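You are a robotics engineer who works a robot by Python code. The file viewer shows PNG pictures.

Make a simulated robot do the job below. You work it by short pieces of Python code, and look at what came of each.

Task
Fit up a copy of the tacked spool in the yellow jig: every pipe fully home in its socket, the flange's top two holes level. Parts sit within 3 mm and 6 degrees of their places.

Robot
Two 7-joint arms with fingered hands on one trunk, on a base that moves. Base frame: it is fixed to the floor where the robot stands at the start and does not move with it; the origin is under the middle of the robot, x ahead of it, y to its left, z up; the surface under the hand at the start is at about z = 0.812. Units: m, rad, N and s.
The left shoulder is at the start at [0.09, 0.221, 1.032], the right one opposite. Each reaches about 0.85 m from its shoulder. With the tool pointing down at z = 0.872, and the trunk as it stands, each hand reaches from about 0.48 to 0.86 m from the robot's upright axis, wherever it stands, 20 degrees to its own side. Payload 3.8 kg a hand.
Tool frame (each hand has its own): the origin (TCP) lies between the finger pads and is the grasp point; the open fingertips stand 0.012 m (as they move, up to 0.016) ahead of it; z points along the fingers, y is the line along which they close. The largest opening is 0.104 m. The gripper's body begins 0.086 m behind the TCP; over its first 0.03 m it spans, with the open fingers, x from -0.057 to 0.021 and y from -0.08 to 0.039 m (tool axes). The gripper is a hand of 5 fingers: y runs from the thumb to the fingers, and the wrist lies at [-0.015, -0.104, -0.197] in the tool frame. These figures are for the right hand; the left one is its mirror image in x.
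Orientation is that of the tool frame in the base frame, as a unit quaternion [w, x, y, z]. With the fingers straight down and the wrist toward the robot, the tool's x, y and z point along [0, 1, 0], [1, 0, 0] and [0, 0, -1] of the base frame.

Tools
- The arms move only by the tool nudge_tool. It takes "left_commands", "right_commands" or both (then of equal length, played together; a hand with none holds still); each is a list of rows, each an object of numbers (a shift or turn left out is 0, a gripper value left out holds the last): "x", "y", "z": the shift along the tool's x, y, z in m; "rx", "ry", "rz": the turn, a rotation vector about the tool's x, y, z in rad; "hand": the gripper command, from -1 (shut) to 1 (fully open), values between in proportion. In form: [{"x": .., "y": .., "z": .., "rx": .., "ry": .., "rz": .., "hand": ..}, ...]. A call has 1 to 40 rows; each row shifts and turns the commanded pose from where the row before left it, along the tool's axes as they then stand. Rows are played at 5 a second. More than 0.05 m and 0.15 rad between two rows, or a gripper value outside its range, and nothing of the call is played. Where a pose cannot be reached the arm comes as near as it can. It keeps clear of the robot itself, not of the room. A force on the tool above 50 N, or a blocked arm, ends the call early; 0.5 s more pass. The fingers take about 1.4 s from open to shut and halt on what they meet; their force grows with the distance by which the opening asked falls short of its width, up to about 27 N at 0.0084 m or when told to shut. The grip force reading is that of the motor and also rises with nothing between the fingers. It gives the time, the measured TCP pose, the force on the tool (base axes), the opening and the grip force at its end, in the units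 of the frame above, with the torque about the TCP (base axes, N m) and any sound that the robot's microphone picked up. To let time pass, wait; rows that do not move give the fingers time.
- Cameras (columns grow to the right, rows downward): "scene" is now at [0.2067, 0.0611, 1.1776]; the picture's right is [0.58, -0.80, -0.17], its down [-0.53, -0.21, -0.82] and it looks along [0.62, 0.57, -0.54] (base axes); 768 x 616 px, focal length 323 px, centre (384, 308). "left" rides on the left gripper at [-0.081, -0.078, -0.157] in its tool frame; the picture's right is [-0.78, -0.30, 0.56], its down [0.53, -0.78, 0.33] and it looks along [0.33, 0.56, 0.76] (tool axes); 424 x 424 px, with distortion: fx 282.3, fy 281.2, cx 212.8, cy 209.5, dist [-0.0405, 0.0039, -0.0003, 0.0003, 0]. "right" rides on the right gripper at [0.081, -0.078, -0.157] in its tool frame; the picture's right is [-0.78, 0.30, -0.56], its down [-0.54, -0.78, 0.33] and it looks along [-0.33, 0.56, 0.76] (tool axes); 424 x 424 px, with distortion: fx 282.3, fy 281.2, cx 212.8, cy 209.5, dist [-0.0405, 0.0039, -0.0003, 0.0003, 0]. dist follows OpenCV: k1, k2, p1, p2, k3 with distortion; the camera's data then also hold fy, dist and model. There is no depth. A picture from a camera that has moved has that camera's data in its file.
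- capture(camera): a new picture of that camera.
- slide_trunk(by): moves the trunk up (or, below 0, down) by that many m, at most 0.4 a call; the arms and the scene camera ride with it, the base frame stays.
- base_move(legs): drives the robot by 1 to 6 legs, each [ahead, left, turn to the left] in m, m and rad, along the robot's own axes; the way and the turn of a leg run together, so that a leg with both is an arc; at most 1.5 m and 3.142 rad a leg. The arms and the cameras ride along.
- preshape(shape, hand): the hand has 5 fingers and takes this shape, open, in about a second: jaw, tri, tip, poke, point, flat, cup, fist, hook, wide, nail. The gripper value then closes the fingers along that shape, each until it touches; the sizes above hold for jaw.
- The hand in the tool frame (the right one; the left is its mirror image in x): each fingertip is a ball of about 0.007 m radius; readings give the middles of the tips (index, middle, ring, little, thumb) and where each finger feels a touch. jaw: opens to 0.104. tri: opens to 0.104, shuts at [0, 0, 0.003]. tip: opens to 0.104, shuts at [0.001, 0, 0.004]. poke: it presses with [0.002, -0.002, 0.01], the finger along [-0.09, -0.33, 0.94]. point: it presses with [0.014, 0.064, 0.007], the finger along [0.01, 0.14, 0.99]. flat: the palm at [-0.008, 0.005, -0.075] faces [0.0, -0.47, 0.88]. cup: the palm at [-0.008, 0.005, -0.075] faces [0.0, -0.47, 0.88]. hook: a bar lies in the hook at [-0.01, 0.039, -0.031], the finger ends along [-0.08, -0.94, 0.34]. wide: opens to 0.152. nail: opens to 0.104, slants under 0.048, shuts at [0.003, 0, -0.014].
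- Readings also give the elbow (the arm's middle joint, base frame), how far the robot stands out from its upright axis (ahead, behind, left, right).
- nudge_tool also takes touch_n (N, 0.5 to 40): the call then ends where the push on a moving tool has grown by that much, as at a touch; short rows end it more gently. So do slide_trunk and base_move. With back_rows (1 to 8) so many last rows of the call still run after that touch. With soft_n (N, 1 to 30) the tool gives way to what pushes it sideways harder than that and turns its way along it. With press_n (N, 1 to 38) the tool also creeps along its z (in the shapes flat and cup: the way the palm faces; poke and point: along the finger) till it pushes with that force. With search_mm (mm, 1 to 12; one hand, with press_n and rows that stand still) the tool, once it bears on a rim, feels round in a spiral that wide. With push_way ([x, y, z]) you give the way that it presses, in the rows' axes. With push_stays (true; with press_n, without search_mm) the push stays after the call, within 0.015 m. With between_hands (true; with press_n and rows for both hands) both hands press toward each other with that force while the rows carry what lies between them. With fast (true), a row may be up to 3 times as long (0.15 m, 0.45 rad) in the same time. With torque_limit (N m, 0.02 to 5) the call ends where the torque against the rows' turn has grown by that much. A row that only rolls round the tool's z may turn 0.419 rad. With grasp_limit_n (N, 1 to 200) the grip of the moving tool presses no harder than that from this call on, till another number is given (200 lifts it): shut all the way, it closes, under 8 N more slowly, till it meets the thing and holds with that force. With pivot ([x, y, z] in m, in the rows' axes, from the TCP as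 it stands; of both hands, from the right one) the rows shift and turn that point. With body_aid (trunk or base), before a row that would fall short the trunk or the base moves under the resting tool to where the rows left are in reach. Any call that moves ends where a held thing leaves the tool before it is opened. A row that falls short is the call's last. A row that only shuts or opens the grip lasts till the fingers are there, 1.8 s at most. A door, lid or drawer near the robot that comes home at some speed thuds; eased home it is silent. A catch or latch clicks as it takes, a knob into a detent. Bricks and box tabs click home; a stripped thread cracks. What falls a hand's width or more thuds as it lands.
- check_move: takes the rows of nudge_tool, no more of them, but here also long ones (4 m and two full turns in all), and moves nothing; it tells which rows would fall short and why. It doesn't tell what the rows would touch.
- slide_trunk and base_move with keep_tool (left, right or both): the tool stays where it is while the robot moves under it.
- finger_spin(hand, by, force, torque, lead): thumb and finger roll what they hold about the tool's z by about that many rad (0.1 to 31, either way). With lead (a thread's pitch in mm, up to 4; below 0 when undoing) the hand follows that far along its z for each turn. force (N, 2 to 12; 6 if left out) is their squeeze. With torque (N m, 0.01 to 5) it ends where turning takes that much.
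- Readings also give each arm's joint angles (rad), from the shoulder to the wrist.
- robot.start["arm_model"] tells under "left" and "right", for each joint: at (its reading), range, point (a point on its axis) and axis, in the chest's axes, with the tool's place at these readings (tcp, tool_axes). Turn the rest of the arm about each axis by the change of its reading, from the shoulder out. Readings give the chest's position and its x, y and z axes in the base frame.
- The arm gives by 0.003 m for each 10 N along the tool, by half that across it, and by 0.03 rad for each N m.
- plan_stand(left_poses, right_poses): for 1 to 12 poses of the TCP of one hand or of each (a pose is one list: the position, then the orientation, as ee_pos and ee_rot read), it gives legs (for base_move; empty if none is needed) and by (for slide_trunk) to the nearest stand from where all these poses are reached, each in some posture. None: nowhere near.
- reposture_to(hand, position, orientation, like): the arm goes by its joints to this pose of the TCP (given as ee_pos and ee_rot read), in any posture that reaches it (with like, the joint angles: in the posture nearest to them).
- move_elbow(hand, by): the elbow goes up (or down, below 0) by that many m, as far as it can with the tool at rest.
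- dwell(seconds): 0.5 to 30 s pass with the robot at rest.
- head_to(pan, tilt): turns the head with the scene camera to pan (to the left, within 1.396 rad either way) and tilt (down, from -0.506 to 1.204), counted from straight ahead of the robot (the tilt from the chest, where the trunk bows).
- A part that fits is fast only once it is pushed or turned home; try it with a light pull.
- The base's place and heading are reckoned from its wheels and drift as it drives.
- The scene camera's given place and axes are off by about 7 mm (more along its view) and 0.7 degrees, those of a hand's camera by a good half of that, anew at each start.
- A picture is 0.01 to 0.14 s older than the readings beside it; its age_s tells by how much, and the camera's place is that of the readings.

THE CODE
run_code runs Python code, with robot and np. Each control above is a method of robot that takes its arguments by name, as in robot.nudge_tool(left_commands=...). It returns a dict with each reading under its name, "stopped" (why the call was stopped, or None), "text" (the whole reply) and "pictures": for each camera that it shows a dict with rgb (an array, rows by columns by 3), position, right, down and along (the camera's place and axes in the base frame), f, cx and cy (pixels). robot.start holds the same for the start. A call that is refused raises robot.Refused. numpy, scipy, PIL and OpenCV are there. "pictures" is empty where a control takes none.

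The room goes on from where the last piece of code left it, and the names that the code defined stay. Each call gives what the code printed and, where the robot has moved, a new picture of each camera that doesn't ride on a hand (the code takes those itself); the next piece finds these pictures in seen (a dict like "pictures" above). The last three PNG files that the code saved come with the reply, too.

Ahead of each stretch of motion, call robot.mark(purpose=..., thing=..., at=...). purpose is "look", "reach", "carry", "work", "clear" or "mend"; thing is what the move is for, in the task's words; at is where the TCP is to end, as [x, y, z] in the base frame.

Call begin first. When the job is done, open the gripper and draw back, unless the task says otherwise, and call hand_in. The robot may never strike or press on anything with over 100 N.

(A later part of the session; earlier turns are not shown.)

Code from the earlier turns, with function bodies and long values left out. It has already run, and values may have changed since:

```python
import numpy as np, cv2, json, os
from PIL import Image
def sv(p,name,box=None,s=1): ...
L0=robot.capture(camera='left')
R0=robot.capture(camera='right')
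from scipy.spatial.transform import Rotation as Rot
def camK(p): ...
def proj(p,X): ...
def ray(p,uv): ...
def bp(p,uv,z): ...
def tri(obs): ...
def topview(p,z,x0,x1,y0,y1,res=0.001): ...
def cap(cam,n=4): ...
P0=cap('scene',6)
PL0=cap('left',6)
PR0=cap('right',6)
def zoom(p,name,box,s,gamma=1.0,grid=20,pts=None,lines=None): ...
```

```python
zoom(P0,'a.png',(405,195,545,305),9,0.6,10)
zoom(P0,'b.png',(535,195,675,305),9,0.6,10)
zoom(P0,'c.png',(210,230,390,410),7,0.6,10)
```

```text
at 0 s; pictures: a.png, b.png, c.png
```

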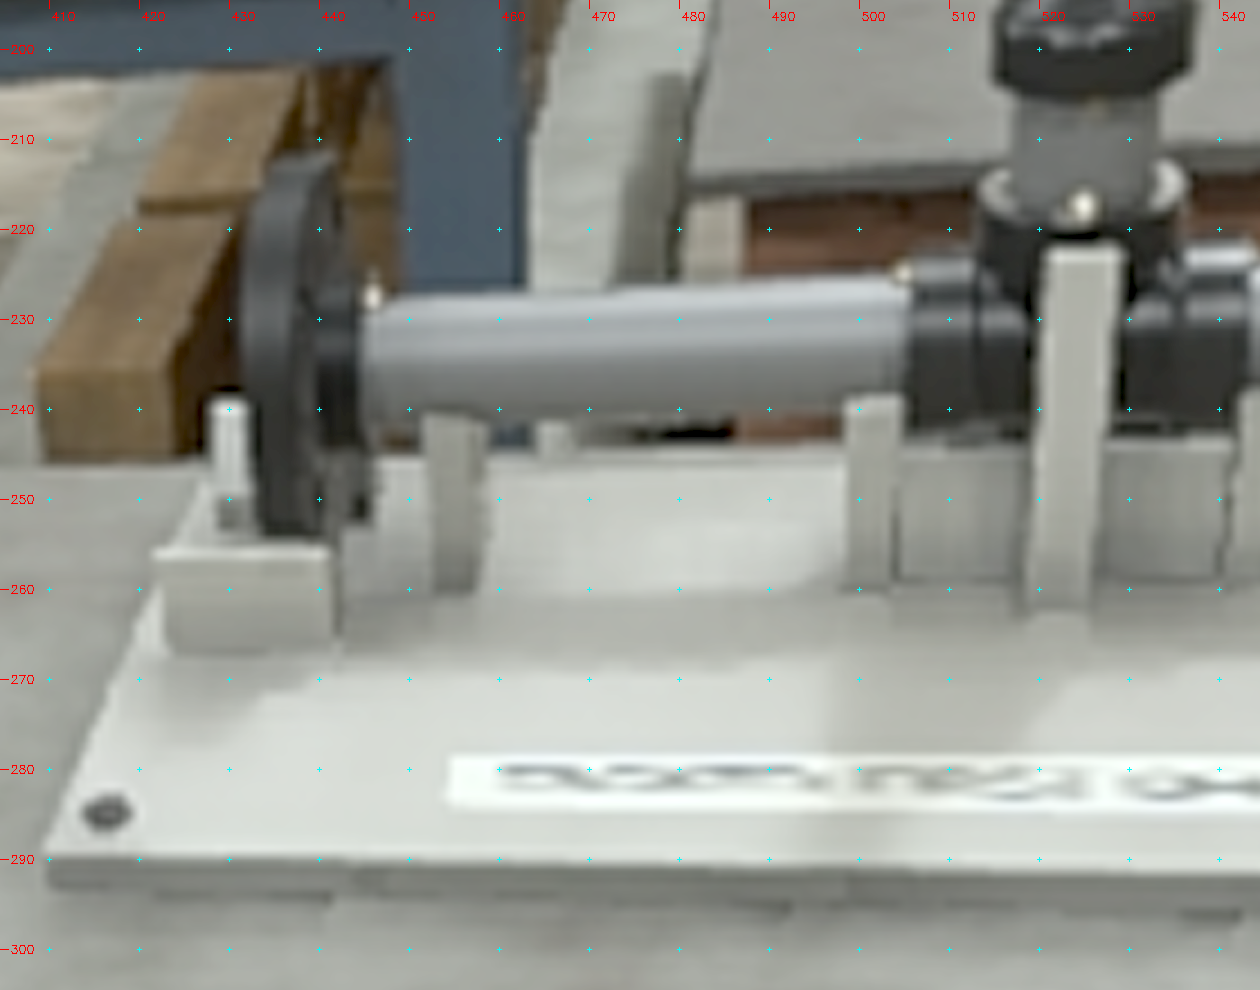

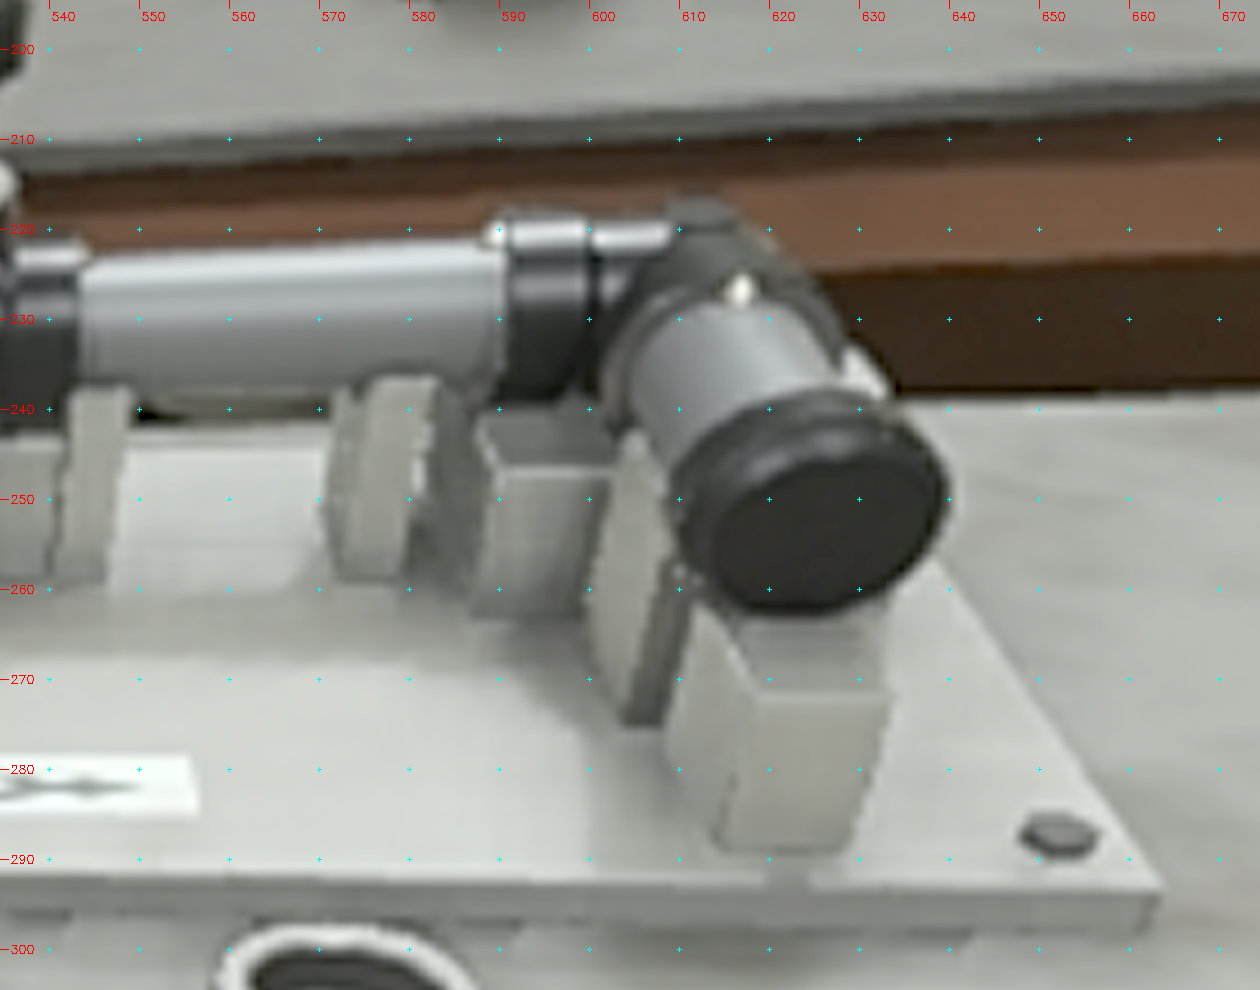

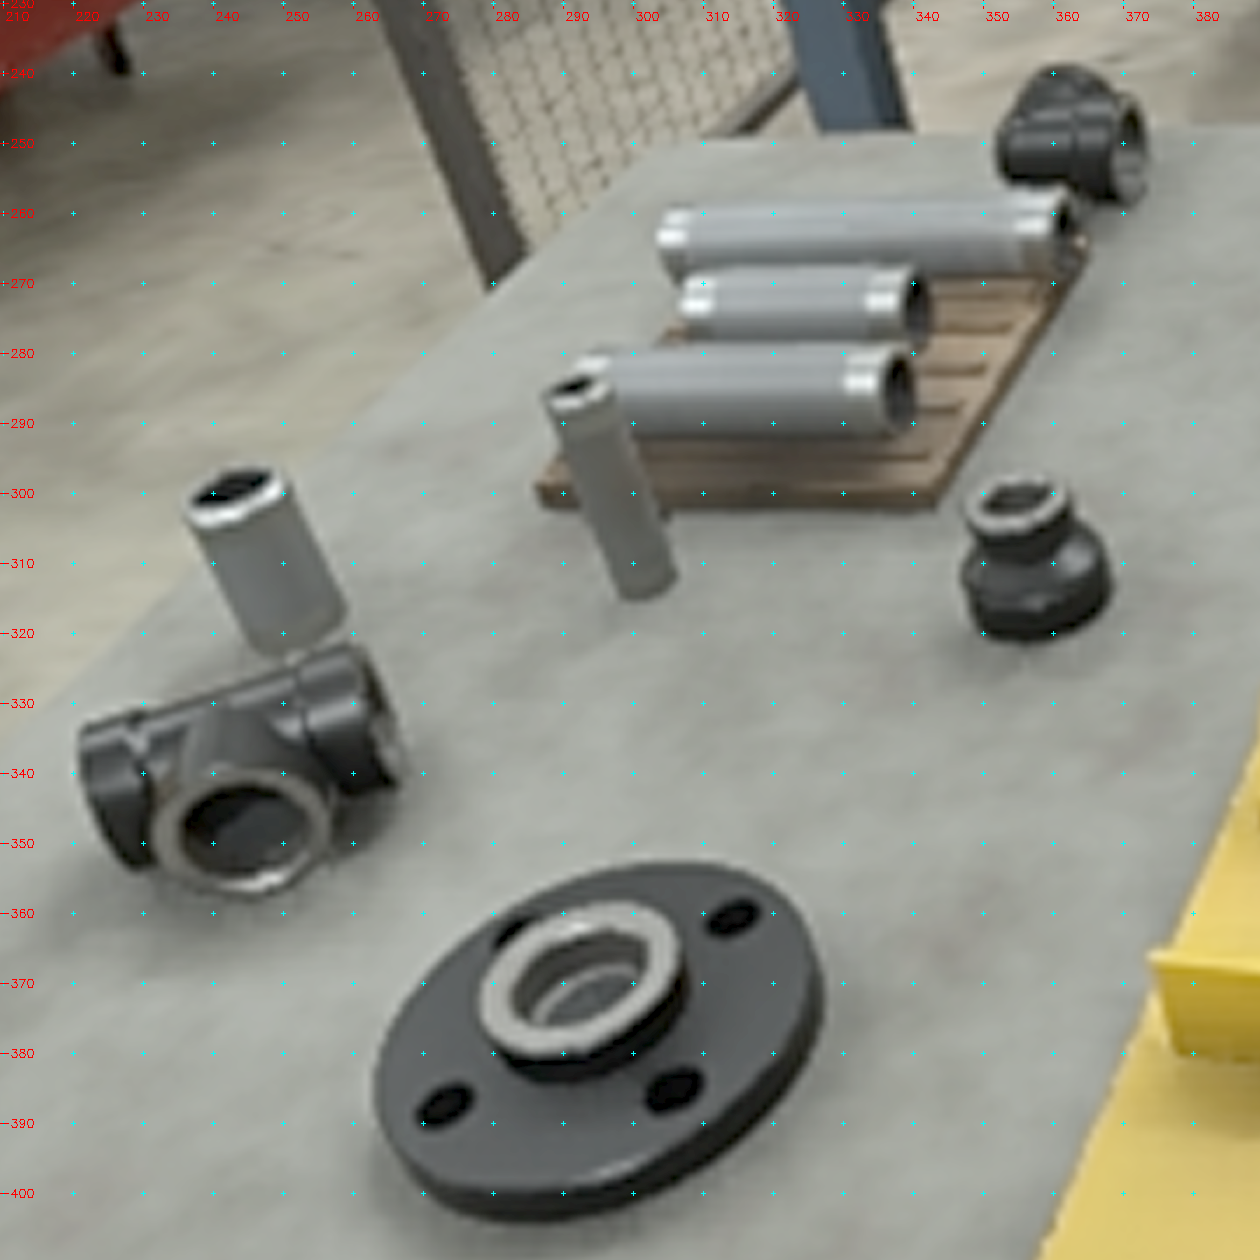

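```python
from scipy.optimize import least_squares
def Z(x0,y0,s): return lambda X,Y:(x0+(X+0.5)/s-0.5,y0+(Y+0.5)/s-0.5)
sA=Z(340,290,5); sB=Z(590,310,5); rC=Z(40,160,7); lC=Z(200,130,6); lB=Z(170,0,6); rA=Z(0,0,6); s1=Z(405,195,9); s2=Z(535,195,9); s3=Z(210,230,7)
G=dict(x0=.355,y0=.303,th=0.32,zp=.822,La=.445,Lb=.21,bc=.155,
 wa0=.005,wa1=.055,wb0=.025,wb1=.052,wh0=.01,wh1=.03,
 v1=.075,v2=.19,v3=.275,v4=.34,vt=.012,vw=.019,vh=.05,
 ta=.24,pw=.007,pb0=.024,pb1=.032,ph=.09,tw=.035,tb=.015,th_=.04,
 ea0=.36,ea1=.44,eb0=.11,eb1=.185,eh=.04, sa0=.36,sa1=.42,sb0=.18,sb1=.186,sh=.06,
 ac=.395,v5b0=.06,v5b1=.1,v5h0=.036,cw=.012,cb0=.015,cb1=.055,ch=.04,bo=.012,bh=.005,
 la0=.08,la1=.28,lb0=.025,lb1=.05,
 gx=.7,gy=.41,gth=.32)
obs=[]
def O(cam,uv,fn,grey=False): obs.append((cam,np.array(uv),fn,grey))
def E(s): return eval('lambda g:['+s+']',{},{}) 
import re
def O(cam,uv,s,grey=False):
    s2_=re.sub(r'([A-Za-z][A-Za-z0-9_]*)',r"g['\1']",s); obs.append((cam,np.array(uv),E(s2_),grey,s))
S='scene';Lc='left';Rc='right'
for uv,s in [((38,735),'0,0,0'),((97,689),'bo,bo,bh'),((416,635),'la0,lb1,0'),((398,714),'la0,lb0,0'),((1273,762),'la1,lb1,0'),
 ((256,189),'wa0,bc+wb1,wh1'),((385,195),'wa1,bc+wb1,wh1'),((250,272),'wa0,bc+wb0,wh0'),((381,281),'wa1,bc+wb0,wh0'),((250,291),'wa0,bc+wb0,0'),((378,301),'wa1,bc+wb0,0'),
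 ((171,384),'wa0,bc-wb1,wh1'),((319,396),'wa1,bc-wb1,wh1'),((191,455),'wa0,bc-wb1,0'),((325,467),'wa1,bc-wb1,0'),
 ((425,205),'v1,bc+vw,vh'),((463,206),'v1+vt,bc+vw,vh'),((404,279),'v1,bc-vw,vh'),((444,281),'v1+vt,bc-vw,vh'),((419,403),'v1,bc-vw,0'),((455,406),'v1+vt,bc-vw,0'),
 ((779,226),'v2,bc+vw,vh'),((822,227),'v2+vt,bc+vw,vh'),((776,309),'v2,bc-vw,vh'),((821,311),'v2+vt,bc-vw,vh'),((772,437),'v2,bc-vw,0'),((815,440),'v2+vt,bc-vw,0'),
 ((1130,246),'v3,bc+vw,vh'),((1177,248),'v3+vt,bc+vw,vh'),((1146,334),'v3,bc-vw,vh'),((1198,336),'v3+vt,bc-vw,vh'),((1119,473),'v3,bc-vw,0'),((1166,477),'v3+vt,bc-vw,0'),
 ((824,276),'ta-tw,bc+tb,th_'),((823,343),'ta-tw,bc-tb,th_'),((1127,361),'ta+tw,bc-tb,th_'),((818,430),'ta-tw,bc-tb,0'),
 ((964,236),'ta-pw,bc-pb1,ph'),((1031,238),'ta+pw,bc-pb1,ph'),((940,487),'ta-pw,bc-pb1,0'),((995,490),'ta+pw,bc-pb1,0'),((953,94),'ta-pw,bc+pb1,ph'),((1010,95),'ta+pw,bc+pb1,ph')]: O(S,sA(*uv),s)
for uv,s in [((45,761),'la1,lb0,0'),((151,161),'v4,bc+vw,vh'),((206,164),'v4+vt,bc+vw,vh'),((187,259),'v4,bc-vw,vh'),((246,262),'v4+vt,bc-vw,vh'),((142,399),'v4,bc-vw,0'),((196,402),'v4+vt,bc-vw,0'),
 ((258,108),'sa0,sb1,sh'),((541,121),'sa1,sb1,sh'),((551,137),'sa1,sb0,sh'),((262,122),'sa0,sb0,sh'),
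 ((240,199),'ea0,eb1,eh'),((644,224),'ea1,eb1,eh'),((779,409),'ea1,eb0,eh'),((319,369),'ea0,eb0,eh'),((277,471),'ea0,eb0,0'),
 ((470,377),'ac-vw,v5b1,vh'),((552,525),'ac-vw,v5b0,vh'),((549,428),'ac,v5b1,v5h0'),((634,583),'ac,v5b0,v5h0'),((680,393),'ac+vw,v5b1,vh'),((783,550),'ac+vw,v5b0,vh'),((466,671),'ac-vw,v5b0,0'),((397,518),'ac-vw,v5b1,0'),
 ((584,610),'ac-cw,cb1,ch'),((732,629),'ac+cw,cb1,ch'),((857,835),'ac+cw,cb0,ch'),((692,812),'ac-cw,cb0,ch'),((617,910),'ac-cw,cb0,0'),((520,708),'ac-cw,cb1,0'),((766,941),'ac+cw,cb0,0')]: O(S,sB(*uv),s)
for uv,s in [((1103,1055),'La,0,0'),((1135,383),'La,Lb,0'),((1066,1003),'La-bo,bo,bh'),((553,807),'la1,lb1,0'),((536,908),'la1,lb0,0'),
 ((895,387),'ea0,eb1,eh'),((1151,440),'ea1,eb1,eh'),((1143,637),'ea1,eb0,eh'),((880,582),'ea0,eb0,eh'),
 ((946,815),'ac-cw,cb1,ch'),((1022,831),'ac+cw,cb1,ch'),((1012,995),'ac+cw,cb0,ch'),((932,988),'ac-cw,cb0,ch'),
 ((461,356),'ta,bc-(pb0+pb1)/2,ph'),((509,136),'ta,bc+(pb0+pb1)/2,ph'),((222,324),'v2+vt/2,bc-vw,vh'),((256,196),'v2+vt/2,bc+vw,vh'),((610,424),'v3+vt/2,bc-vw,vh'),((632,298),'v3+vt/2,bc+vw,vh'),((848,482),'v4+vt/2,bc-vw,vh'),((858,365),'v4+vt/2,bc+vw,vh')]: O(Rc,rC(*uv),s)
for uv,s in [((1053,860),'0,0,0'),((457,382),'0,Lb,0'),((1036,773),'bo,bo,bh'),((1158,445),'la0,lb1,0'),((1250,503),'la0,lb0,0'),
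 ((470,340),'wa0,bc+wb1,wh1'),((578,217),'wa1,bc+wb1,wh1'),((549,404),'wa0,bc+wb0,wh0'),((657,290),'wa1,bc+wb0,wh0'),((722,532),'wa0,bc-wb1,wh1'),((841,396),'wa1,bc-wb1,wh1'),
 ((691,171),'v1,bc+vw,vh'),((717,134),'v1+vt,bc+vw,vh'),((797,231),'v1,bc-vw,vh'),((824,199),'v1+vt,bc-vw,vh')]: O(Lc,lC(*uv),s)
G.update(gla0=.08,gla1=.28,glb0=.025,glb1=.05)
for c,uv,s in [(S,s1(44,854),'0,0,0'),(S,s1(106,813),'bo,bo,bh'),(S,s2(1163,889),'La,0,0'),(S,s2(1059,836),'La-bo,bo,bh'),(S,s1(447,757),'gla0,glb1,0'),(S,s1(447,805),'gla0,glb0,0'),(S,s2(192,757),'gla1,glb1,0'),(S,s2(200,814),'gla1,glb0,0'),
 (Lc,lB(351,930),'0,0,0'),(Lc,lB(350,882),'bo,bo,bh'),(Lc,lB(446,686),'gla0,glb1,0'),(Lc,lB(480,706),'gla0,glb0,0'),(Lc,lB(806,257),'gla1,glb1,0'),(Lc,lB(848,270),'gla1,glb0,0'),
 (Rc,rA(1232,940),'La,0,0'),(Rc,rA(1209,901),'La-bo,bo,bh'),(Rc,rA(6,397),'bo,bo,bh'),(Rc,rA(320,450),'gla0,glb1,0'),(Rc,rA(298,500),'gla0,glb0,0'),(Rc,rA(881,695),'gla1,glb1,0'),(Rc,rA(873,741),'gla1,glb0,0')]: O(c,uv,s,True)
G.update(capa=.31,capb=.29,caph=.01,fa=-.13,fb=.08,fh=.015,fd=.005,fr=.04,fan=1.3,rda=-.09,rdb=.25,rdh=.035)
for c,uv in [(S,sA(1167,78)),(Lc,lB(1060,264)),(Rc,rA(887,918))]: O(c,uv,'capa,capb,caph')
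for c,uv in [(S,s3(581,979)),(Lc,lC(391,966))]: O(c,uv,'fa,fb,fh')
for c,uv in [(S,s3(1018,502)),(Lc,lC(101,443))]: O(c,uv,'rda,rdb,rdh')
for c,uv,k in [(Lc,lC(378,830),0),(Lc,lC(540,940),-1),(Lc,lC(433,1120),-2),(Lc,lC(279,997),1),(S,s3(733,917),0),(S,s3(674,1088),-1),(S,s3(444,1106),-2)]:
    obs.append((c,np.array(uv),(lambda k:lambda g:[g['fa']+g['fr']*np.cos(g['fan']+k*np.pi/2),g['fb']+g['fr']*np.sin(g['fan']+k*np.pi/2),g['fd']])(k),False,'hole'))
def jig2w(g,X,grey=False):
    x,y,t=(g['gx'],g['gy'],g['gth']) if grey else (g['x0'],g['y0'],g['th'])
    R=np.array([[np.sin(t),np.cos(t),0],[-np.cos(t),np.sin(t),0],[0,0,1]])
    return np.asarray(X,float)@R.T+[x,y,g['zp']]
def corr(p,d):
    K,_,R,c=camK(p); q=dict(p)
    q['position']=c+R.T@d[:3]; Rn=(R.T@Rot.from_rotvec(d[3:6]).as_matrix()).T
    q['right'],q['down'],q['along']=Rn
    return q
keys=list(G); PP={S:P0,Lc:PL0,Rc:PR0}
def unpack(x):
    g=dict(zip(keys,x)); d={c:x[len(keys)+6*i:len(keys)+6*i+6] for i,c in enumerate((S,Lc,Rc))}
    return g,d
def res(x):
    g,d=unpack(x); r=[]
    for c in PP:
        q=corr(PP[c],d[c]); oo=[o for o in obs if o[0]==c]
        X=np.array([jig2w(g,o[2](g),o[3]) for o in oo]); r.append(((proj(q,X)-np.array([o[1] for o in oo]))/0.4).ravel())
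    r.append(d[S]/np.r_[.004,.004,.006,[.008]*3]); r.append(d[Lc]/np.r_[.002,.002,.003,[.004]*3]); r.append(d[Rc]/np.r_[.002,.002,.003,[.004]*3])
    r.append([(g['pb1']-g['pb0']-.008)/.002])
    return np.concatenate(r)
x0=np.r_[[G[k] for k in keys],np.zeros(18)]
sol=least_squares(res,x0,loss='soft_l1',x_scale=0.01)
g,dc=unpack(sol.x)
print({k:round(v,4) for k,v in g.items()}); print({c:np.round(v,4) for c,v in dc.items()})
for c in PP:
    q=corr(PP[c],dc[c])
    for o in obs:
        if o[0]==c:
            e=proj(q,jig2w(g,o[2](g),o[3]))-o[1]
            if np.linalg.norm(e)>0.8: print(c,o[4],o[3],np.round(e,2))
print(np.sqrt(np.mean(sol.fun**2))*0.4)
```

```text
{'x0': np.float64(0.3452), 'y0': np.float64(0.3044), 'th': np.float64(0.3209), 'zp': np.float64(0.8154), 'La': np.float64(0.4509), 'Lb': np.float64(0.2068), 'bc': np.float64(0.1478), 'wa0': np.float64(0.0102), 'wa1': np.float64(0.0551), 'wb0': np.float64(0.0261), 'wb1': np.float64(0.0471), 'wh0': np.float64(0.0084), 'wh1': np.float64(0.0289), 'v1': np.float64(0.0772), 'v2': np.float64(0.1803), 'v3': np.float64(0.2691), 'v4': np.float64(0.3314), 'vt': np.float64(0.0115), 'vw': np.float64(0.0174), 'vh': np.float64(0.0501), 'ta': np.float64(0.2304), 'pw': np.float64(0.0071), 'pb0': np.float64(0.0238), 'pb1': np.float64(0.0298), 'ph': np.float64(0.0898), 'tw': np.float64(0.0373), 'tb': np.float64(0.013), 'th_': np.float64(0.0357), 'ea0': np.float64(0.3546), 'ea1': np.float64(0.4356), 'eb0': np.float64(0.1108), 'eb1': np.float64(0.1688), 'eh': np.float64(0.0362), 'sa0': np.float64(0.4997), 'sa1': np.float64(0.6046), 'sb0': np.float64(0.4936), 'sb1': np.float64(0.5037), 'sh': np.float64(-0.1946), 'ac': np.float64(0.392), 'v5b0': np.float64(0.0601), 'v5b1': np.float64(0.099), 'v5h0': np.float64(0.0357), 'cw': np.float64(0.011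), 'cb0': np.float64(0.0107), 'cb1': np.float64(0.0521), 'ch': np.float64(0.035), 'bo': np.float64(0.0135), 'bh': np.float64(0.003), 'la0': np.float64(0.0927), 'la1': np.float64(0.2897), 'lb0': np.float64(0.0225), 'lb1': np.float64(0.0465), 'gx': np.float64(0.6905), 'gy': np.float64(0.4194), 'gth': np.float64(0.3199), 'gla0': np.float64(0.0928), 'gla1': np.float64(0.29), 'glb0': np.float64(0.024), 'glb1': np.float64(0.0463), 'capa': np.float64(0.3041), 'capb': np.float64(0.3067), 'caph': np.float64(0.0088), 'fa': np.float64(-0.1326), 'fb': np.float64(0.0908), 'fh': np.float64(0.0132), 'fd': np.float64(0.0039), 'fr': np.float64(0.0391), 'fan': np.float64(1.0157), 'rda': np.float64(-0.09), 'rdb': np.float64(0.2772), 'rdh': np.float64(0.0245)}
{'scene': array([-0.008 ,  0.0013, -0.004 , -0.0109,  0.013 ,  0.0012]), 'left': array([-0.    , -0.0007,  0.0014, -0.0028, -0.0033, -0.0049]), 'right': array([ 0.0003,  0.    ,  0.0001, -0.0008, -0.0017,  0.0043])}
scene 0,0,0 False [-0.52 -0.61]
scene wa1,bc+wb0,wh0 False [-0.73  0.46]
scene wa1,bc-wb1,wh1 False [-0.72  0.4 ]
scene wa0,bc-wb1,0 False [-0.61 -0.83]
scene v4,bc-vw,vh False [ 0.65 -0.53]
scene ac-vw,v5b1,0 False [-0.27  0.84]
scene ac+cw,cb0,0 False [ 0.38 -0.91]
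scene gla0,glb1,0 True [ 1.03 -0.03]
left wa1,bc+wb0,wh0 False [-0.48 -0.85]
right ea0,eb1,eh False [ 0.81 -1.08]
right ea1,eb1,eh False [-0.12  1.17]
right ta,bc+(pb0+pb1)/2,ph False [-0.27  0.92]
right v2+vt/2,bc+vw,vh False [ 0.41 -0.84]
right v4+vt/2,bc+vw,vh False [ 0.57 -0.9 ]
0.3282763590706917
at 0 s; pictures: none, as the robot has not moved
```

```python
import time; print(os.cpu_count())
from scipy.spatial import ConvexHull
from scipy.ndimage import map_coordinates, gaussian_filter
np.set_printoptions(suppress=True,precision=4,linewidth=170)
A=lambda *x: np.array(x,float)
def unit(v): v=np.asarray(v,float); return v/np.linalg.norm(v)
def prism(poly,ax,c0,c1,n=6,skip=()):
    # poly: 2D points in the two other axes (cyclic order after ax)
    poly=np.array(poly,float); k=len(poly); V=np.zeros((2*k,3)); o=[(ax+1)%3,(ax+2)%3]
    V[:k,ax]=c0; V[k:,ax]=c1; V[:k,o]=poly; V[k:,o]=poly
    Ed=[(i,(i+1)%k) for i in range(k) if i not in skip]+[(k+i,k+(i+1)%k) for i in range(k) if i not in skip]+[(i,k+i) for i in range(k) if not (i in skip or ((i-1)%k in skip and False))]
    return dict(t='poly',V=V,E=np.array(Ed),n=n)
def box(a0,a1,b0,b1,z0,z1,n=6): return prism([(a0,b0),(a1,b0),(a1,b1),(a0,b1)],2,z0,z1,n)
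def cyl(p0,p1,r0,r1=None,i0=None,i1=None,n=24,ends=(1,1),ns=6): return dict(t='cyl',p0=np.array(p0,float),p1=np.array(p1,float),r0=r0,r1=r0 if r1 is None else r1,i0=i0,i1=i1,n=n,ends=ends,ns=ns)
def sph(c,r): return dict(t='sph',c=np.array(c,float),r=r)
def xf(prs,R,t,tag=None):
    out=[]
    for p in prs:
        q=dict(p)
        for k in ('V','p0','p1','c'):
            if k in p: q[k]=p[k]@R.T+t
        if tag: q['tag']=tag
        out.append(q)
    return out
def basis(w,ref):
    e=ref-w*(w@ref); e/=np.linalg.norm(e); return e,np.array([w[1]*e[2]-w[2]*e[1],w[2]*e[0]-w[0]*e[2],w[0]*e[1]-w[1]*e[0]])
def samples(prs,c):
    Ps=[];Ts=[];Is=[]
    for j,p in enumerate(prs):
        n0=len(Ps)
        if p['t']=='poly':
            a=p['V'][p['E'][:,0]];b=p['V'][p['E'][:,1]]; s=(np.arange(p['n'])+0.8)/(p['n']+0.6)
            Ps.append((a[:,None]+(b-a)[:,None]*s[None,:,None]).reshape(-1,3)); Ts.append(np.repeat(b-a,p['n'],0))
        elif p['t']=='cyl':
            d=p['p1']-p['p0'];Ln=np.linalg.norm(d);w=d/Ln; e,f=basis(w,c-p['p0']+1e-7)
            an=(np.arange(p['n'])+.5)*2*np.pi/p['n']; U=np.outer(np.cos(an),e)+np.outer(np.sin(an),f); T=np.outer(-np.sin(an),e)+np.outer(np.cos(an),f)
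            for pc,r,ri,on in ((p['p0'],p['r0'],p['i0'],p['ends'][0]),(p['p1'],p['r1'],p['i1'],p['ends'][1])):
                if on: Ps.append(pc+r*U);Ts.append(T)
                if ri: Ps.append(pc+ri*U);Ts.append(T)
            if p['ns']:
                D=(c-p['p0'])@e; h=(c-p['p0'])@w; cs=np.clip((p['r0']+(p['r1']-p['r0'])*h/Ln)/D,-1,1); sn=np.sqrt(1-cs*cs); s=(np.arange(p['ns'])+0.8)/(p['ns']+0.6)
                for sg in (1,-1):
                    u=cs*e+sg*sn*f; a=p['p0']+p['r0']*u;b=p['p1']+p['r1']*u
                    Ps.append(a+np.outer(s,b-a));Ts.append(np.tile(b-a,(p['ns'],1)))
        else:
            d=c-p['c'];D=np.linalg.norm(d);w=d/D;e,f=basis(w,A(.31,.43,.85)); an=np.arange(24)*np.pi/12
            Ps.append(p['c']+w*p['r']**2/D+p['r']*np.sqrt(1-(p['r']/D)**2)*(np.outer(np.cos(an),e)+np.outer(np.sin(an),f)));Ts.append(np.outer(-np.sin(an),e)+np.outer(np.cos(an),f))
        Is+= [j]*sum(len(x) for x in Ps[n0:])
    return np.vstack(Ps),np.vstack(Ts),np.array(Is)
_sd=np.random.RandomState(0).randn(150,3);_sd/=np.linalg.norm(_sd,axis=1)[:,None]
def hull(p):
    if p['t']=='poly': V=p['V']
    elif p['t']=='cyl':
        w=unit(p['p1']-p['p0']);e,f=basis(w,A(.31,.43,.85));an=np.arange(32)*np.pi/16;U=np.outer(np.cos(an),e)+np.outer(np.sin(an),f)
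        V=np.vstack([p['p0']+p['r0']*U,p['p1']+p['r1']*U])
    else: V=p['c']+p['r']*_sd
    H=ConvexHull(V,qhull_options='QJ').equations
    return np.unique(np.round(H,5),axis=0)
def visible(prs,P,c,eps=0.00025):
    vis=np.ones(len(P),bool); D=c-P
    for p in prs:
        if p.get('ghost'): continue
        H=hull(p); num=-(P@H[:,:3].T+H[:,3]+eps); den=D@H[:,:3].T
        with np.errstate(divide='ignore',invalid='ignore'): t=num/den
        lo=np.max(np.where(den<0,t,0),1); hi=np.min(np.where(den>0,t,1),1)
        vis&=~(np.maximum(lo,0)<np.minimum(hi,1))
    return vis
def overlay(p,prs,box_,s,name=None,gamma=0.7,grid=0,occ=[]):
    im=zoom(p,None,box_,s,gamma,grid); c=camK(p)[3]
    prs=[dict(q,n=q['n']*3,ns=q.get('ns',0)*3) if 'n' in q else q for q in prs]
    P,T,I=samples(prs,c); v=visible(prs+occ,P,c); uv=proj(p,P[v])
    for u,w in uv:
        a=(u-box_[0]+.5)*s-.5;b=(w-box_[1]+.5)*s-.5
        if 0<=a<im.shape[1] and 0<=b<im.shape[0]: cv2.circle(im,(int(a*16),int(b*16)),16,(255,0,255),-1,cv2.LINE_AA,4)
    if name: Image.fromarray(im).save(name)
    return im
def vblock(g,ax,c0,c1,mid):
    vw,vh,v0,vf=g['vw'],g['vh'],g['v5h0'],g['vf']; out=[]
    for sg in (1,-1):
        poly=[(mid,0),(mid+sg*vw,0),(mid+sg*vw,vh),(mid+sg*(vw-vf),vh),(mid,v0)]
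        if ax==1: poly=[(z,x) for x,z in poly]
        out.append(prism(poly,ax,c0,c1,4,skip=(4,) ))
    return out
def jigprims(g,grey=False):
    bc=g['bc'];pr=[box(0,g['La'],0,g['Lb'],-g['pt'],0,24)]
    for sg in (1,-1):
        pr.append(prism([(bc+sg*g['wb0'],0),(bc+sg*g['wb1'],0),(bc+sg*g['wb1'],g['wh1']),(bc+sg*g['wb0'],g['wh0'])],0,g['wa0'],g['wa1']))
        pr.append(prism([(bc+sg*g['pb0'],0),(bc+sg*g['pb1'],0),(bc+sg*g['pb1'],g['ph']),(bc+sg*g['pb0'],g['ph'])],0,g['ta']-g['pw'],g['ta']+g['pw']))
    for k in ('v1','v2','v3','v4'): pr+=vblock(g,0,g[k],g[k]+g['vt'],bc)
    pr+=vblock(g,1,g['v5b0'],g['v5b1'],g['ac'])
    pr+=[box(g['ta']-g['tw'],g['ta']+g['tw'],bc-g['tb'],bc+g['tb'],0,g['th_']),box(g['ea0'],g['ea1'],g['eb0'],g['eb1'],0,g['eh']),box(g['sa0'],g['sa1'],g['sb0'],g['sb1'],0,g['sh']),box(g['ac']-g['cw'],g['ac']+g['cw'],g['cb0'],g['cb1'],0,g['ch'])]
    l='gl' if grey else 'l'
    lab=box(g[l+'a0'],g[l+'a1'],g[l+'b0'],g[l+'b1'],0,0.0002,10); lab['E']=lab['E'][4:8]; pr.append(lab)
    return pr
def JT(g,grey=False):
    x,y,t=(g['gx'],g['gy'],g['gth']) if grey else (g['x0'],g['y0'],g['th'])
    return np.array([[np.sin(t),np.cos(t),0],[-np.cos(t),np.sin(t),0],[0,0,1]]),A(x,y,g['zp'])
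g={k:float(v) for k,v in g.items()}
g.update(pt=.009,vf=.002,sa0=.355,sa1=.414,sb0=.1716,sb1=.1776,sh=.062)
Q={c:corr(PP[c],dc[c]) for c in PP}
jp=xf(jigprims(g),*JT(g))
overlay(Q[S],jp,(590,310,768,520),5,'a.png',1);overlay(Q[Rc],jp,(40,160,220,320),7,'b.png',1);overlay(Q[S],jp,(340,290,600,460),5,'c.png',1);
```

```text
2
at 0 s; pictures: a.png, b.png, c.png
```

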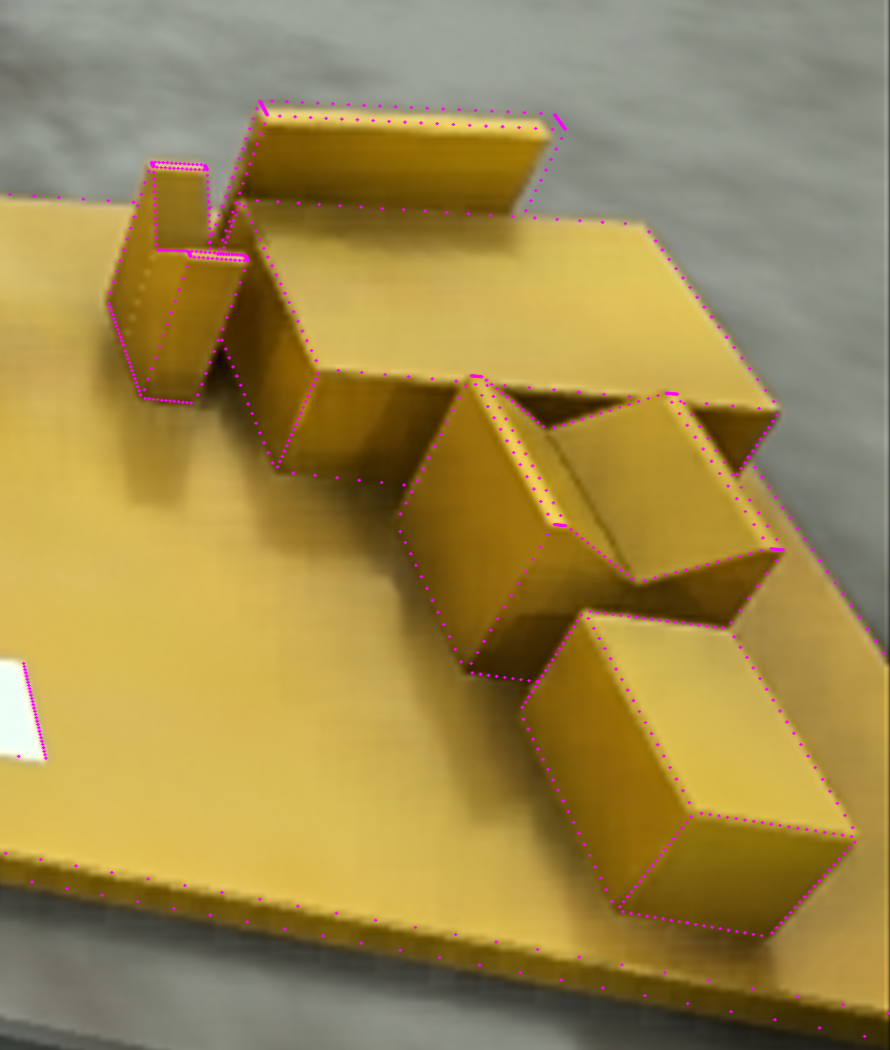

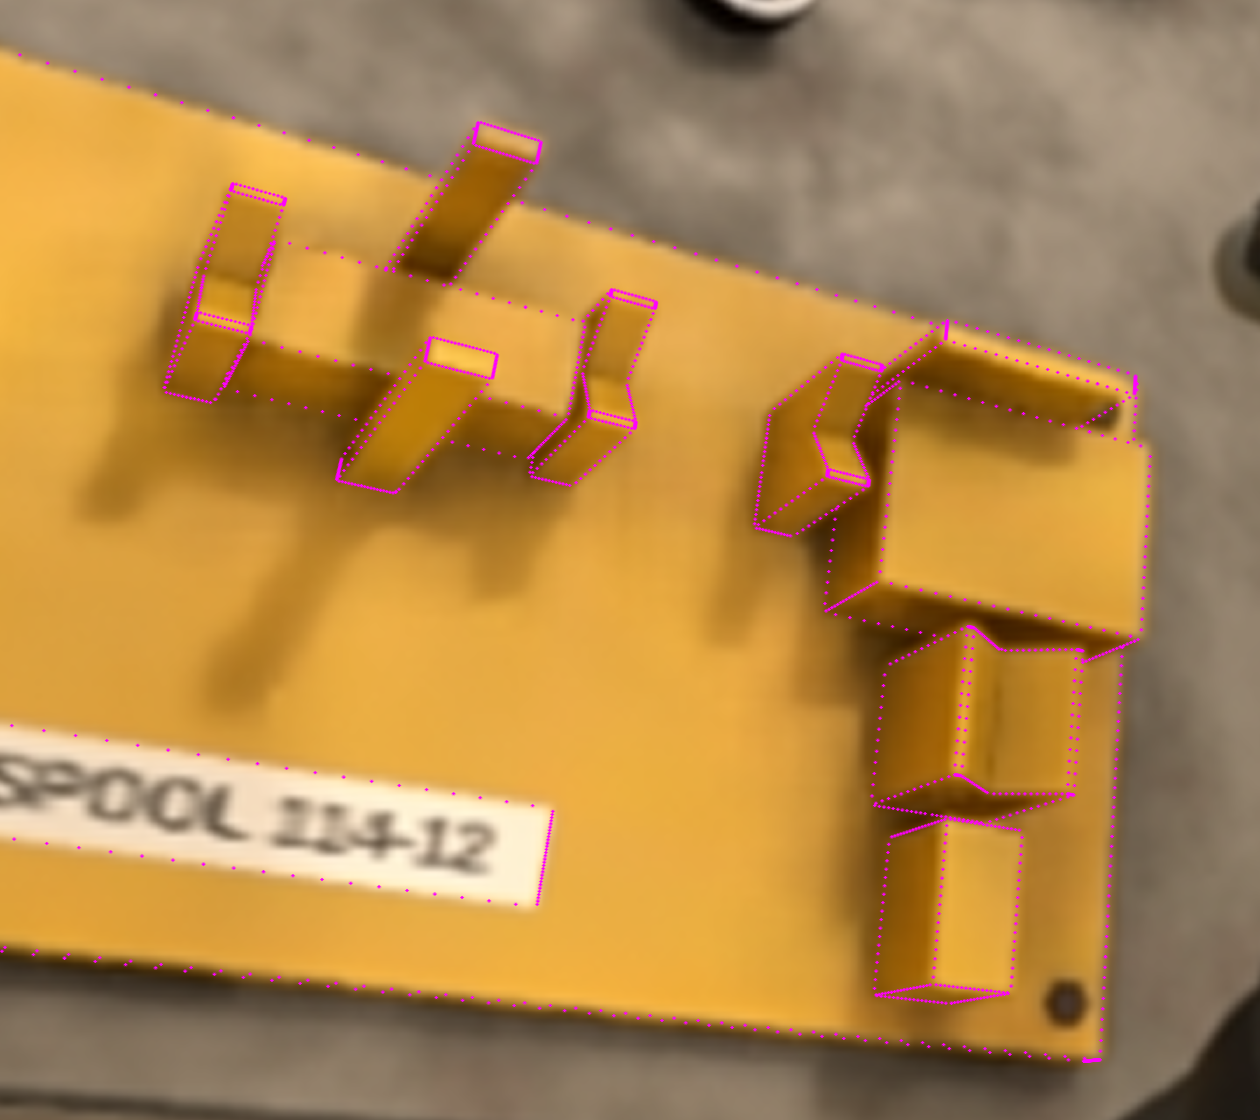

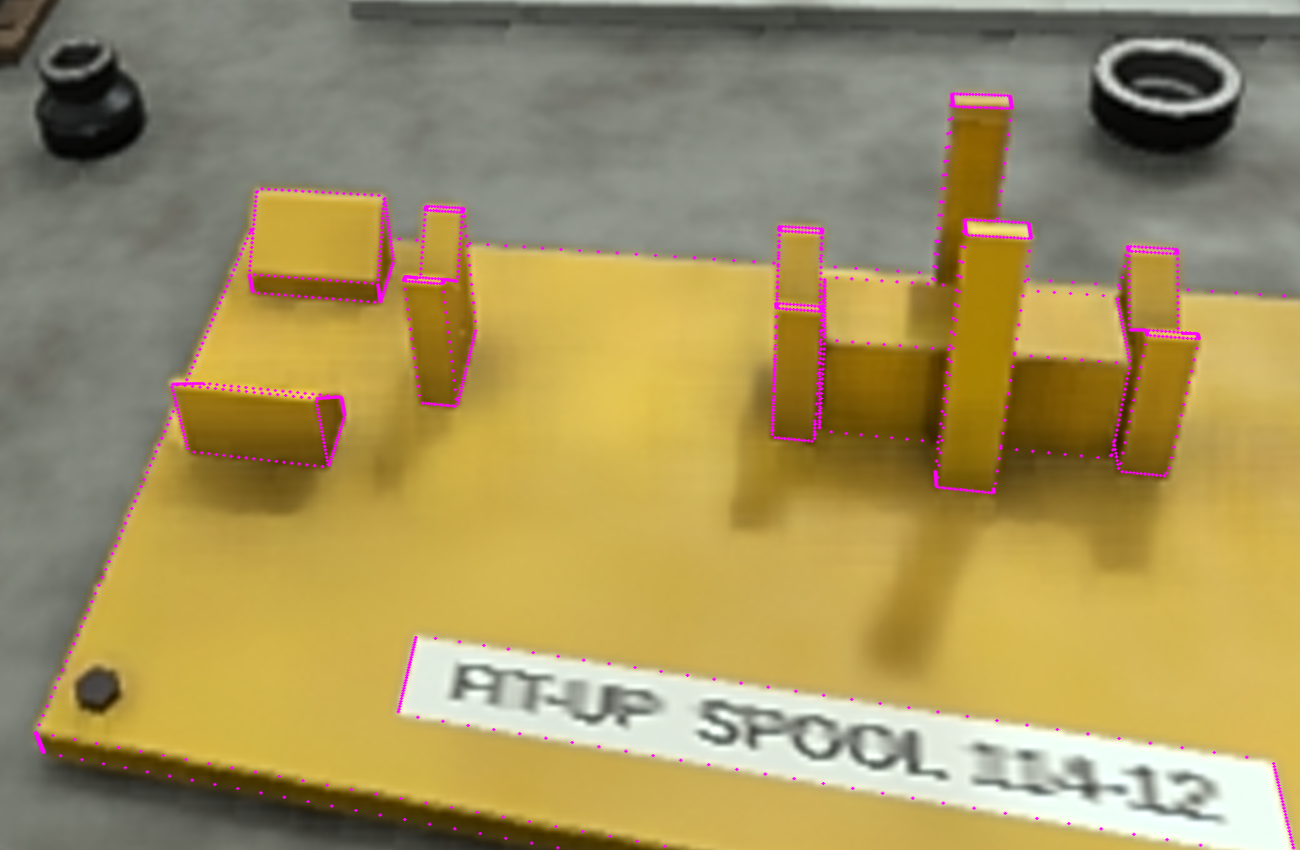

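```python
from scipy.spatial import cKDTree
M=dict(g); M['sh']=.0605; M['sa1']=.412
for c in dc:
    for i in range(6): M[c+str(i)]=float(dc[c][i])
M.update(zt=-.009,rp=.0167,rpi=.0133,rc=.023,rb=.021,lc=.023,lf=.037,ri=.0175,le=.037,
 FR=.054,Ft=.0127,FH=.022,Fh=.0245,Fb=.0395,Fo=.008, hc=.018, r1=.012,r2=.024,r3=.034,rs=.016,rsi=.0113,rq=.0107,
 L1=.158,L2=.118,L3=.08,L4=.05,L5=.075,za=.059,
 gF=.039,gE=.392,gC=.04,gR=.12,gT=.21,gta=.2304)
def m_tee(m):
    X=A(1,0,0);Zz=A(0,0,1)
    pr=[cyl(-m['lc']*X,m['lc']*X,m['rb'],ends=(0,0),ns=8),cyl(0*Zz,m['lc']*Zz,m['rb'],ends=(0,0),ns=0)]
    for d in (X,-X,Zz): pr.append(cyl(m['lc']*d,m['lf']*d,m['rc'],i1=m['ri'],ns=3))
    return pr
def m_elbow(m):
    pr=[sph((0,0,0),m['rb'])]
    for d in (A(-1,0,0),A(0,-1,0)):
        pr+=[cyl(0*d,m['lc']*d,m['rb'],ends=(0,0),ns=4),cyl(m['lc']*d,m['le']*d,m['rc'],i1=m['ri'],ns=3)]
    return pr
def m_flange(m):
    pr=[cyl((0,0,0),(0,0,m['Ft']),m['FR'],n=48,ns=2),cyl((0,0,m['Ft']),(0,0,m['FH']),m['Fh'],i1=m['ri'],ns=2,ends=(0,1))]
    for k in range(4):
        x,y=m['Fb']*np.cos(k*np.pi/2),m['Fb']*np.sin(k*np.pi/2)
        pr.append(dict(cyl((x,y,-1e-4),(x,y,m['Ft']+1e-4),m['Fo'],n=12,ns=0),ghost=1))
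    return pr
def m_pipe(L,r='rp'): return lambda m:[cyl((0,0,-m[L]/2),(0,0,m[L]/2),m[r],ns=10,n=16)]
def m_cap(m): return [cyl((0,0,0),(0,0,m['hc']),m['rc'],i1=m['ri'],ns=3)]
def m_red(m): return [cyl((0,0,0),(0,0,m['r1']),m['rc'],ns=2,ends=(1,0)),cyl((0,0,m['r1']),(0,0,m['r2']),m['rc'],m['rs']-.002,ends=(0,0),ns=2),cyl((0,0,m['r2']),(0,0,m['r3']),m['rs'],i1=m['rsi'],ns=2,ends=(0,1),n=20)]
MOD=dict(tee=m_tee,elbow=m_elbow,flange=m_flange,p1=m_pipe('L1'),p2=m_pipe('L2'),p3=m_pipe('L3'),p4=m_pipe('L4'),p5=m_pipe('L5','rq'),cap=m_cap,red=m_red)
def Rx(a): c,s=np.cos(a),np.sin(a); return np.array([[1,0,0],[0,c,-s],[0,s,c]])
def Ry(a): c,s=np.cos(a),np.sin(a); return np.array([[c,0,s],[0,1,0],[-s,0,c]])
def Rz(a): c,s=np.cos(a),np.sin(a); return np.array([[c,-s,0],[s,c,0],[0,0,1]])
pi=np.pi
def loose(m,n):
    a,b,y=m[n+'_a'],m[n+'_b'],m.get(n+'_y',0); zt=m['zt']
    if n=='tee': return Rz(y)@Rx(pi/2),A(a,b,zt+m['rc'])      # branch toward -b at y=0
    if n=='elbow': return Rz(y),A(a,b,zt+m['rc'])
    if n in('p1','p2','p3'): return Rz(y)@Ry(pi/2),A(a,b,m['zr'])
    if n=='p4': return np.eye(3),A(a,b,zt+m['L4']/2)
    if n=='p5': return np.eye(3),A(a,b,zt+m['L5']/2)
    return Rz(y),A(a,b,zt)
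def greyspool(m):
    bc,za=m['bc'],m['za']; X=Ry(pi/2); ta=m['gta']
    pr=xf(m_tee(m),np.eye(3),A(ta,bc,za))+xf(m_flange(m)[:2],X@Rz(pi/4),A(m['gF'],bc,za))+xf(m_elbow(m),np.eye(3),A(m['gE'],bc,za))+xf(m_cap(m),Rx(-pi/2),A(m['gE'],m['gC'],za))+xf(m_red(m),np.eye(3),A(ta,bc,m['gR']))
    pr+=[cyl((m['gF']+m['FH'],bc,za),(ta-m['lf'],bc,za),m['rp'],ns=14,ends=(0,0)),cyl((ta+m['lf'],bc,za),(m['gE']-m['le'],bc,za),m['rp'],ns=12,ends=(0,0)),cyl((m['gE'],bc-m['le'],za),(m['gE'],m['gC']+m['hc'],za),m['rp'],ends=(0,0)),cyl((ta,bc,za+m['lf']),(ta,bc,m['gR']),m['rp'],ends=(0,0),ns=3),cyl((ta,bc,m['gR']+m['r3']),(ta,bc,m['gT']),m['rq'],ends=(0,1),n=12)]
    return pr
RJ,tJ=JT(M)
def w2j(X,m=None): R,t=JT(m or M); return (np.asarray(X)-t)@R
def bpj(p,uv,z): return w2j(bp(p,uv,M['zp']+z))
q=Q[S]
print('tee branch face',bpj(q,s3(243,830),.014),'run right',bpj(q,s3(378,722),.014))
print('p4',bpj(q,s3(295,622),-.009),'p5',bpj(q,s3(643,582),-.009))
print('elbow face',bpj(q,s3(1130,148),.014),'corner',bpj(q,s3(1030,155),.014))
for n,a,b in (('p1',(675,243),(1066,226)),('p3',(697,303),(916,305)),('p2',(590,390),(897,390))): print(n,bpj(q,s3(*a),.017),bpj(q,s3(*b),.017))
print('rack',[bpj(q,s3(*u),0) for u in ((535,485),(937,490),(1088,245))])
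print('table corners',[bpj(q,u,-.009) for u in ((127,416),(304,250))])
gp=xf(jigprims(M,True)+greyspool(M),*JT(M,True))
overlay(Q[S],gp,(405,135,675,305),5,'a.png');overlay(Q[Rc],gp,(0,0,220,165),6,'b.png');
zoom(P0,'c.png',(80,50,300,280),5,0.7);
```

```text
tee branch face [-0.2603  0.128   0.014 ] run right [-0.2489  0.1744  0.014 ]
p4 [-0.3413  0.2449 -0.009 ] p5 [-0.227   0.2744 -0.009 ]
elbow face [-0.1457  0.534   0.014 ] corner [-0.1865  0.5301  0.014 ]
p1 [-0.3048  0.4543  0.017 ] [-0.1459  0.4635  0.017 ]
p3 [-0.27    0.4075  0.017 ] [-0.1811  0.4056  0.017 ]
p2 [-0.2798  0.3471  0.017 ] [-0.1635  0.3493  0.017 ]
rack [array([-0.2881,  0.3136,  0.    ]), array([-0.1398,  0.3171,  0.    ]), array([-0.1472,  0.4811,  0.    ])]
table corners [array([-0.3939, -0.0295, -0.009 ]), array([-0.4018,  0.6017, -0.009 ])]
at 0 s; pictures: a.png, b.png, c.png
```

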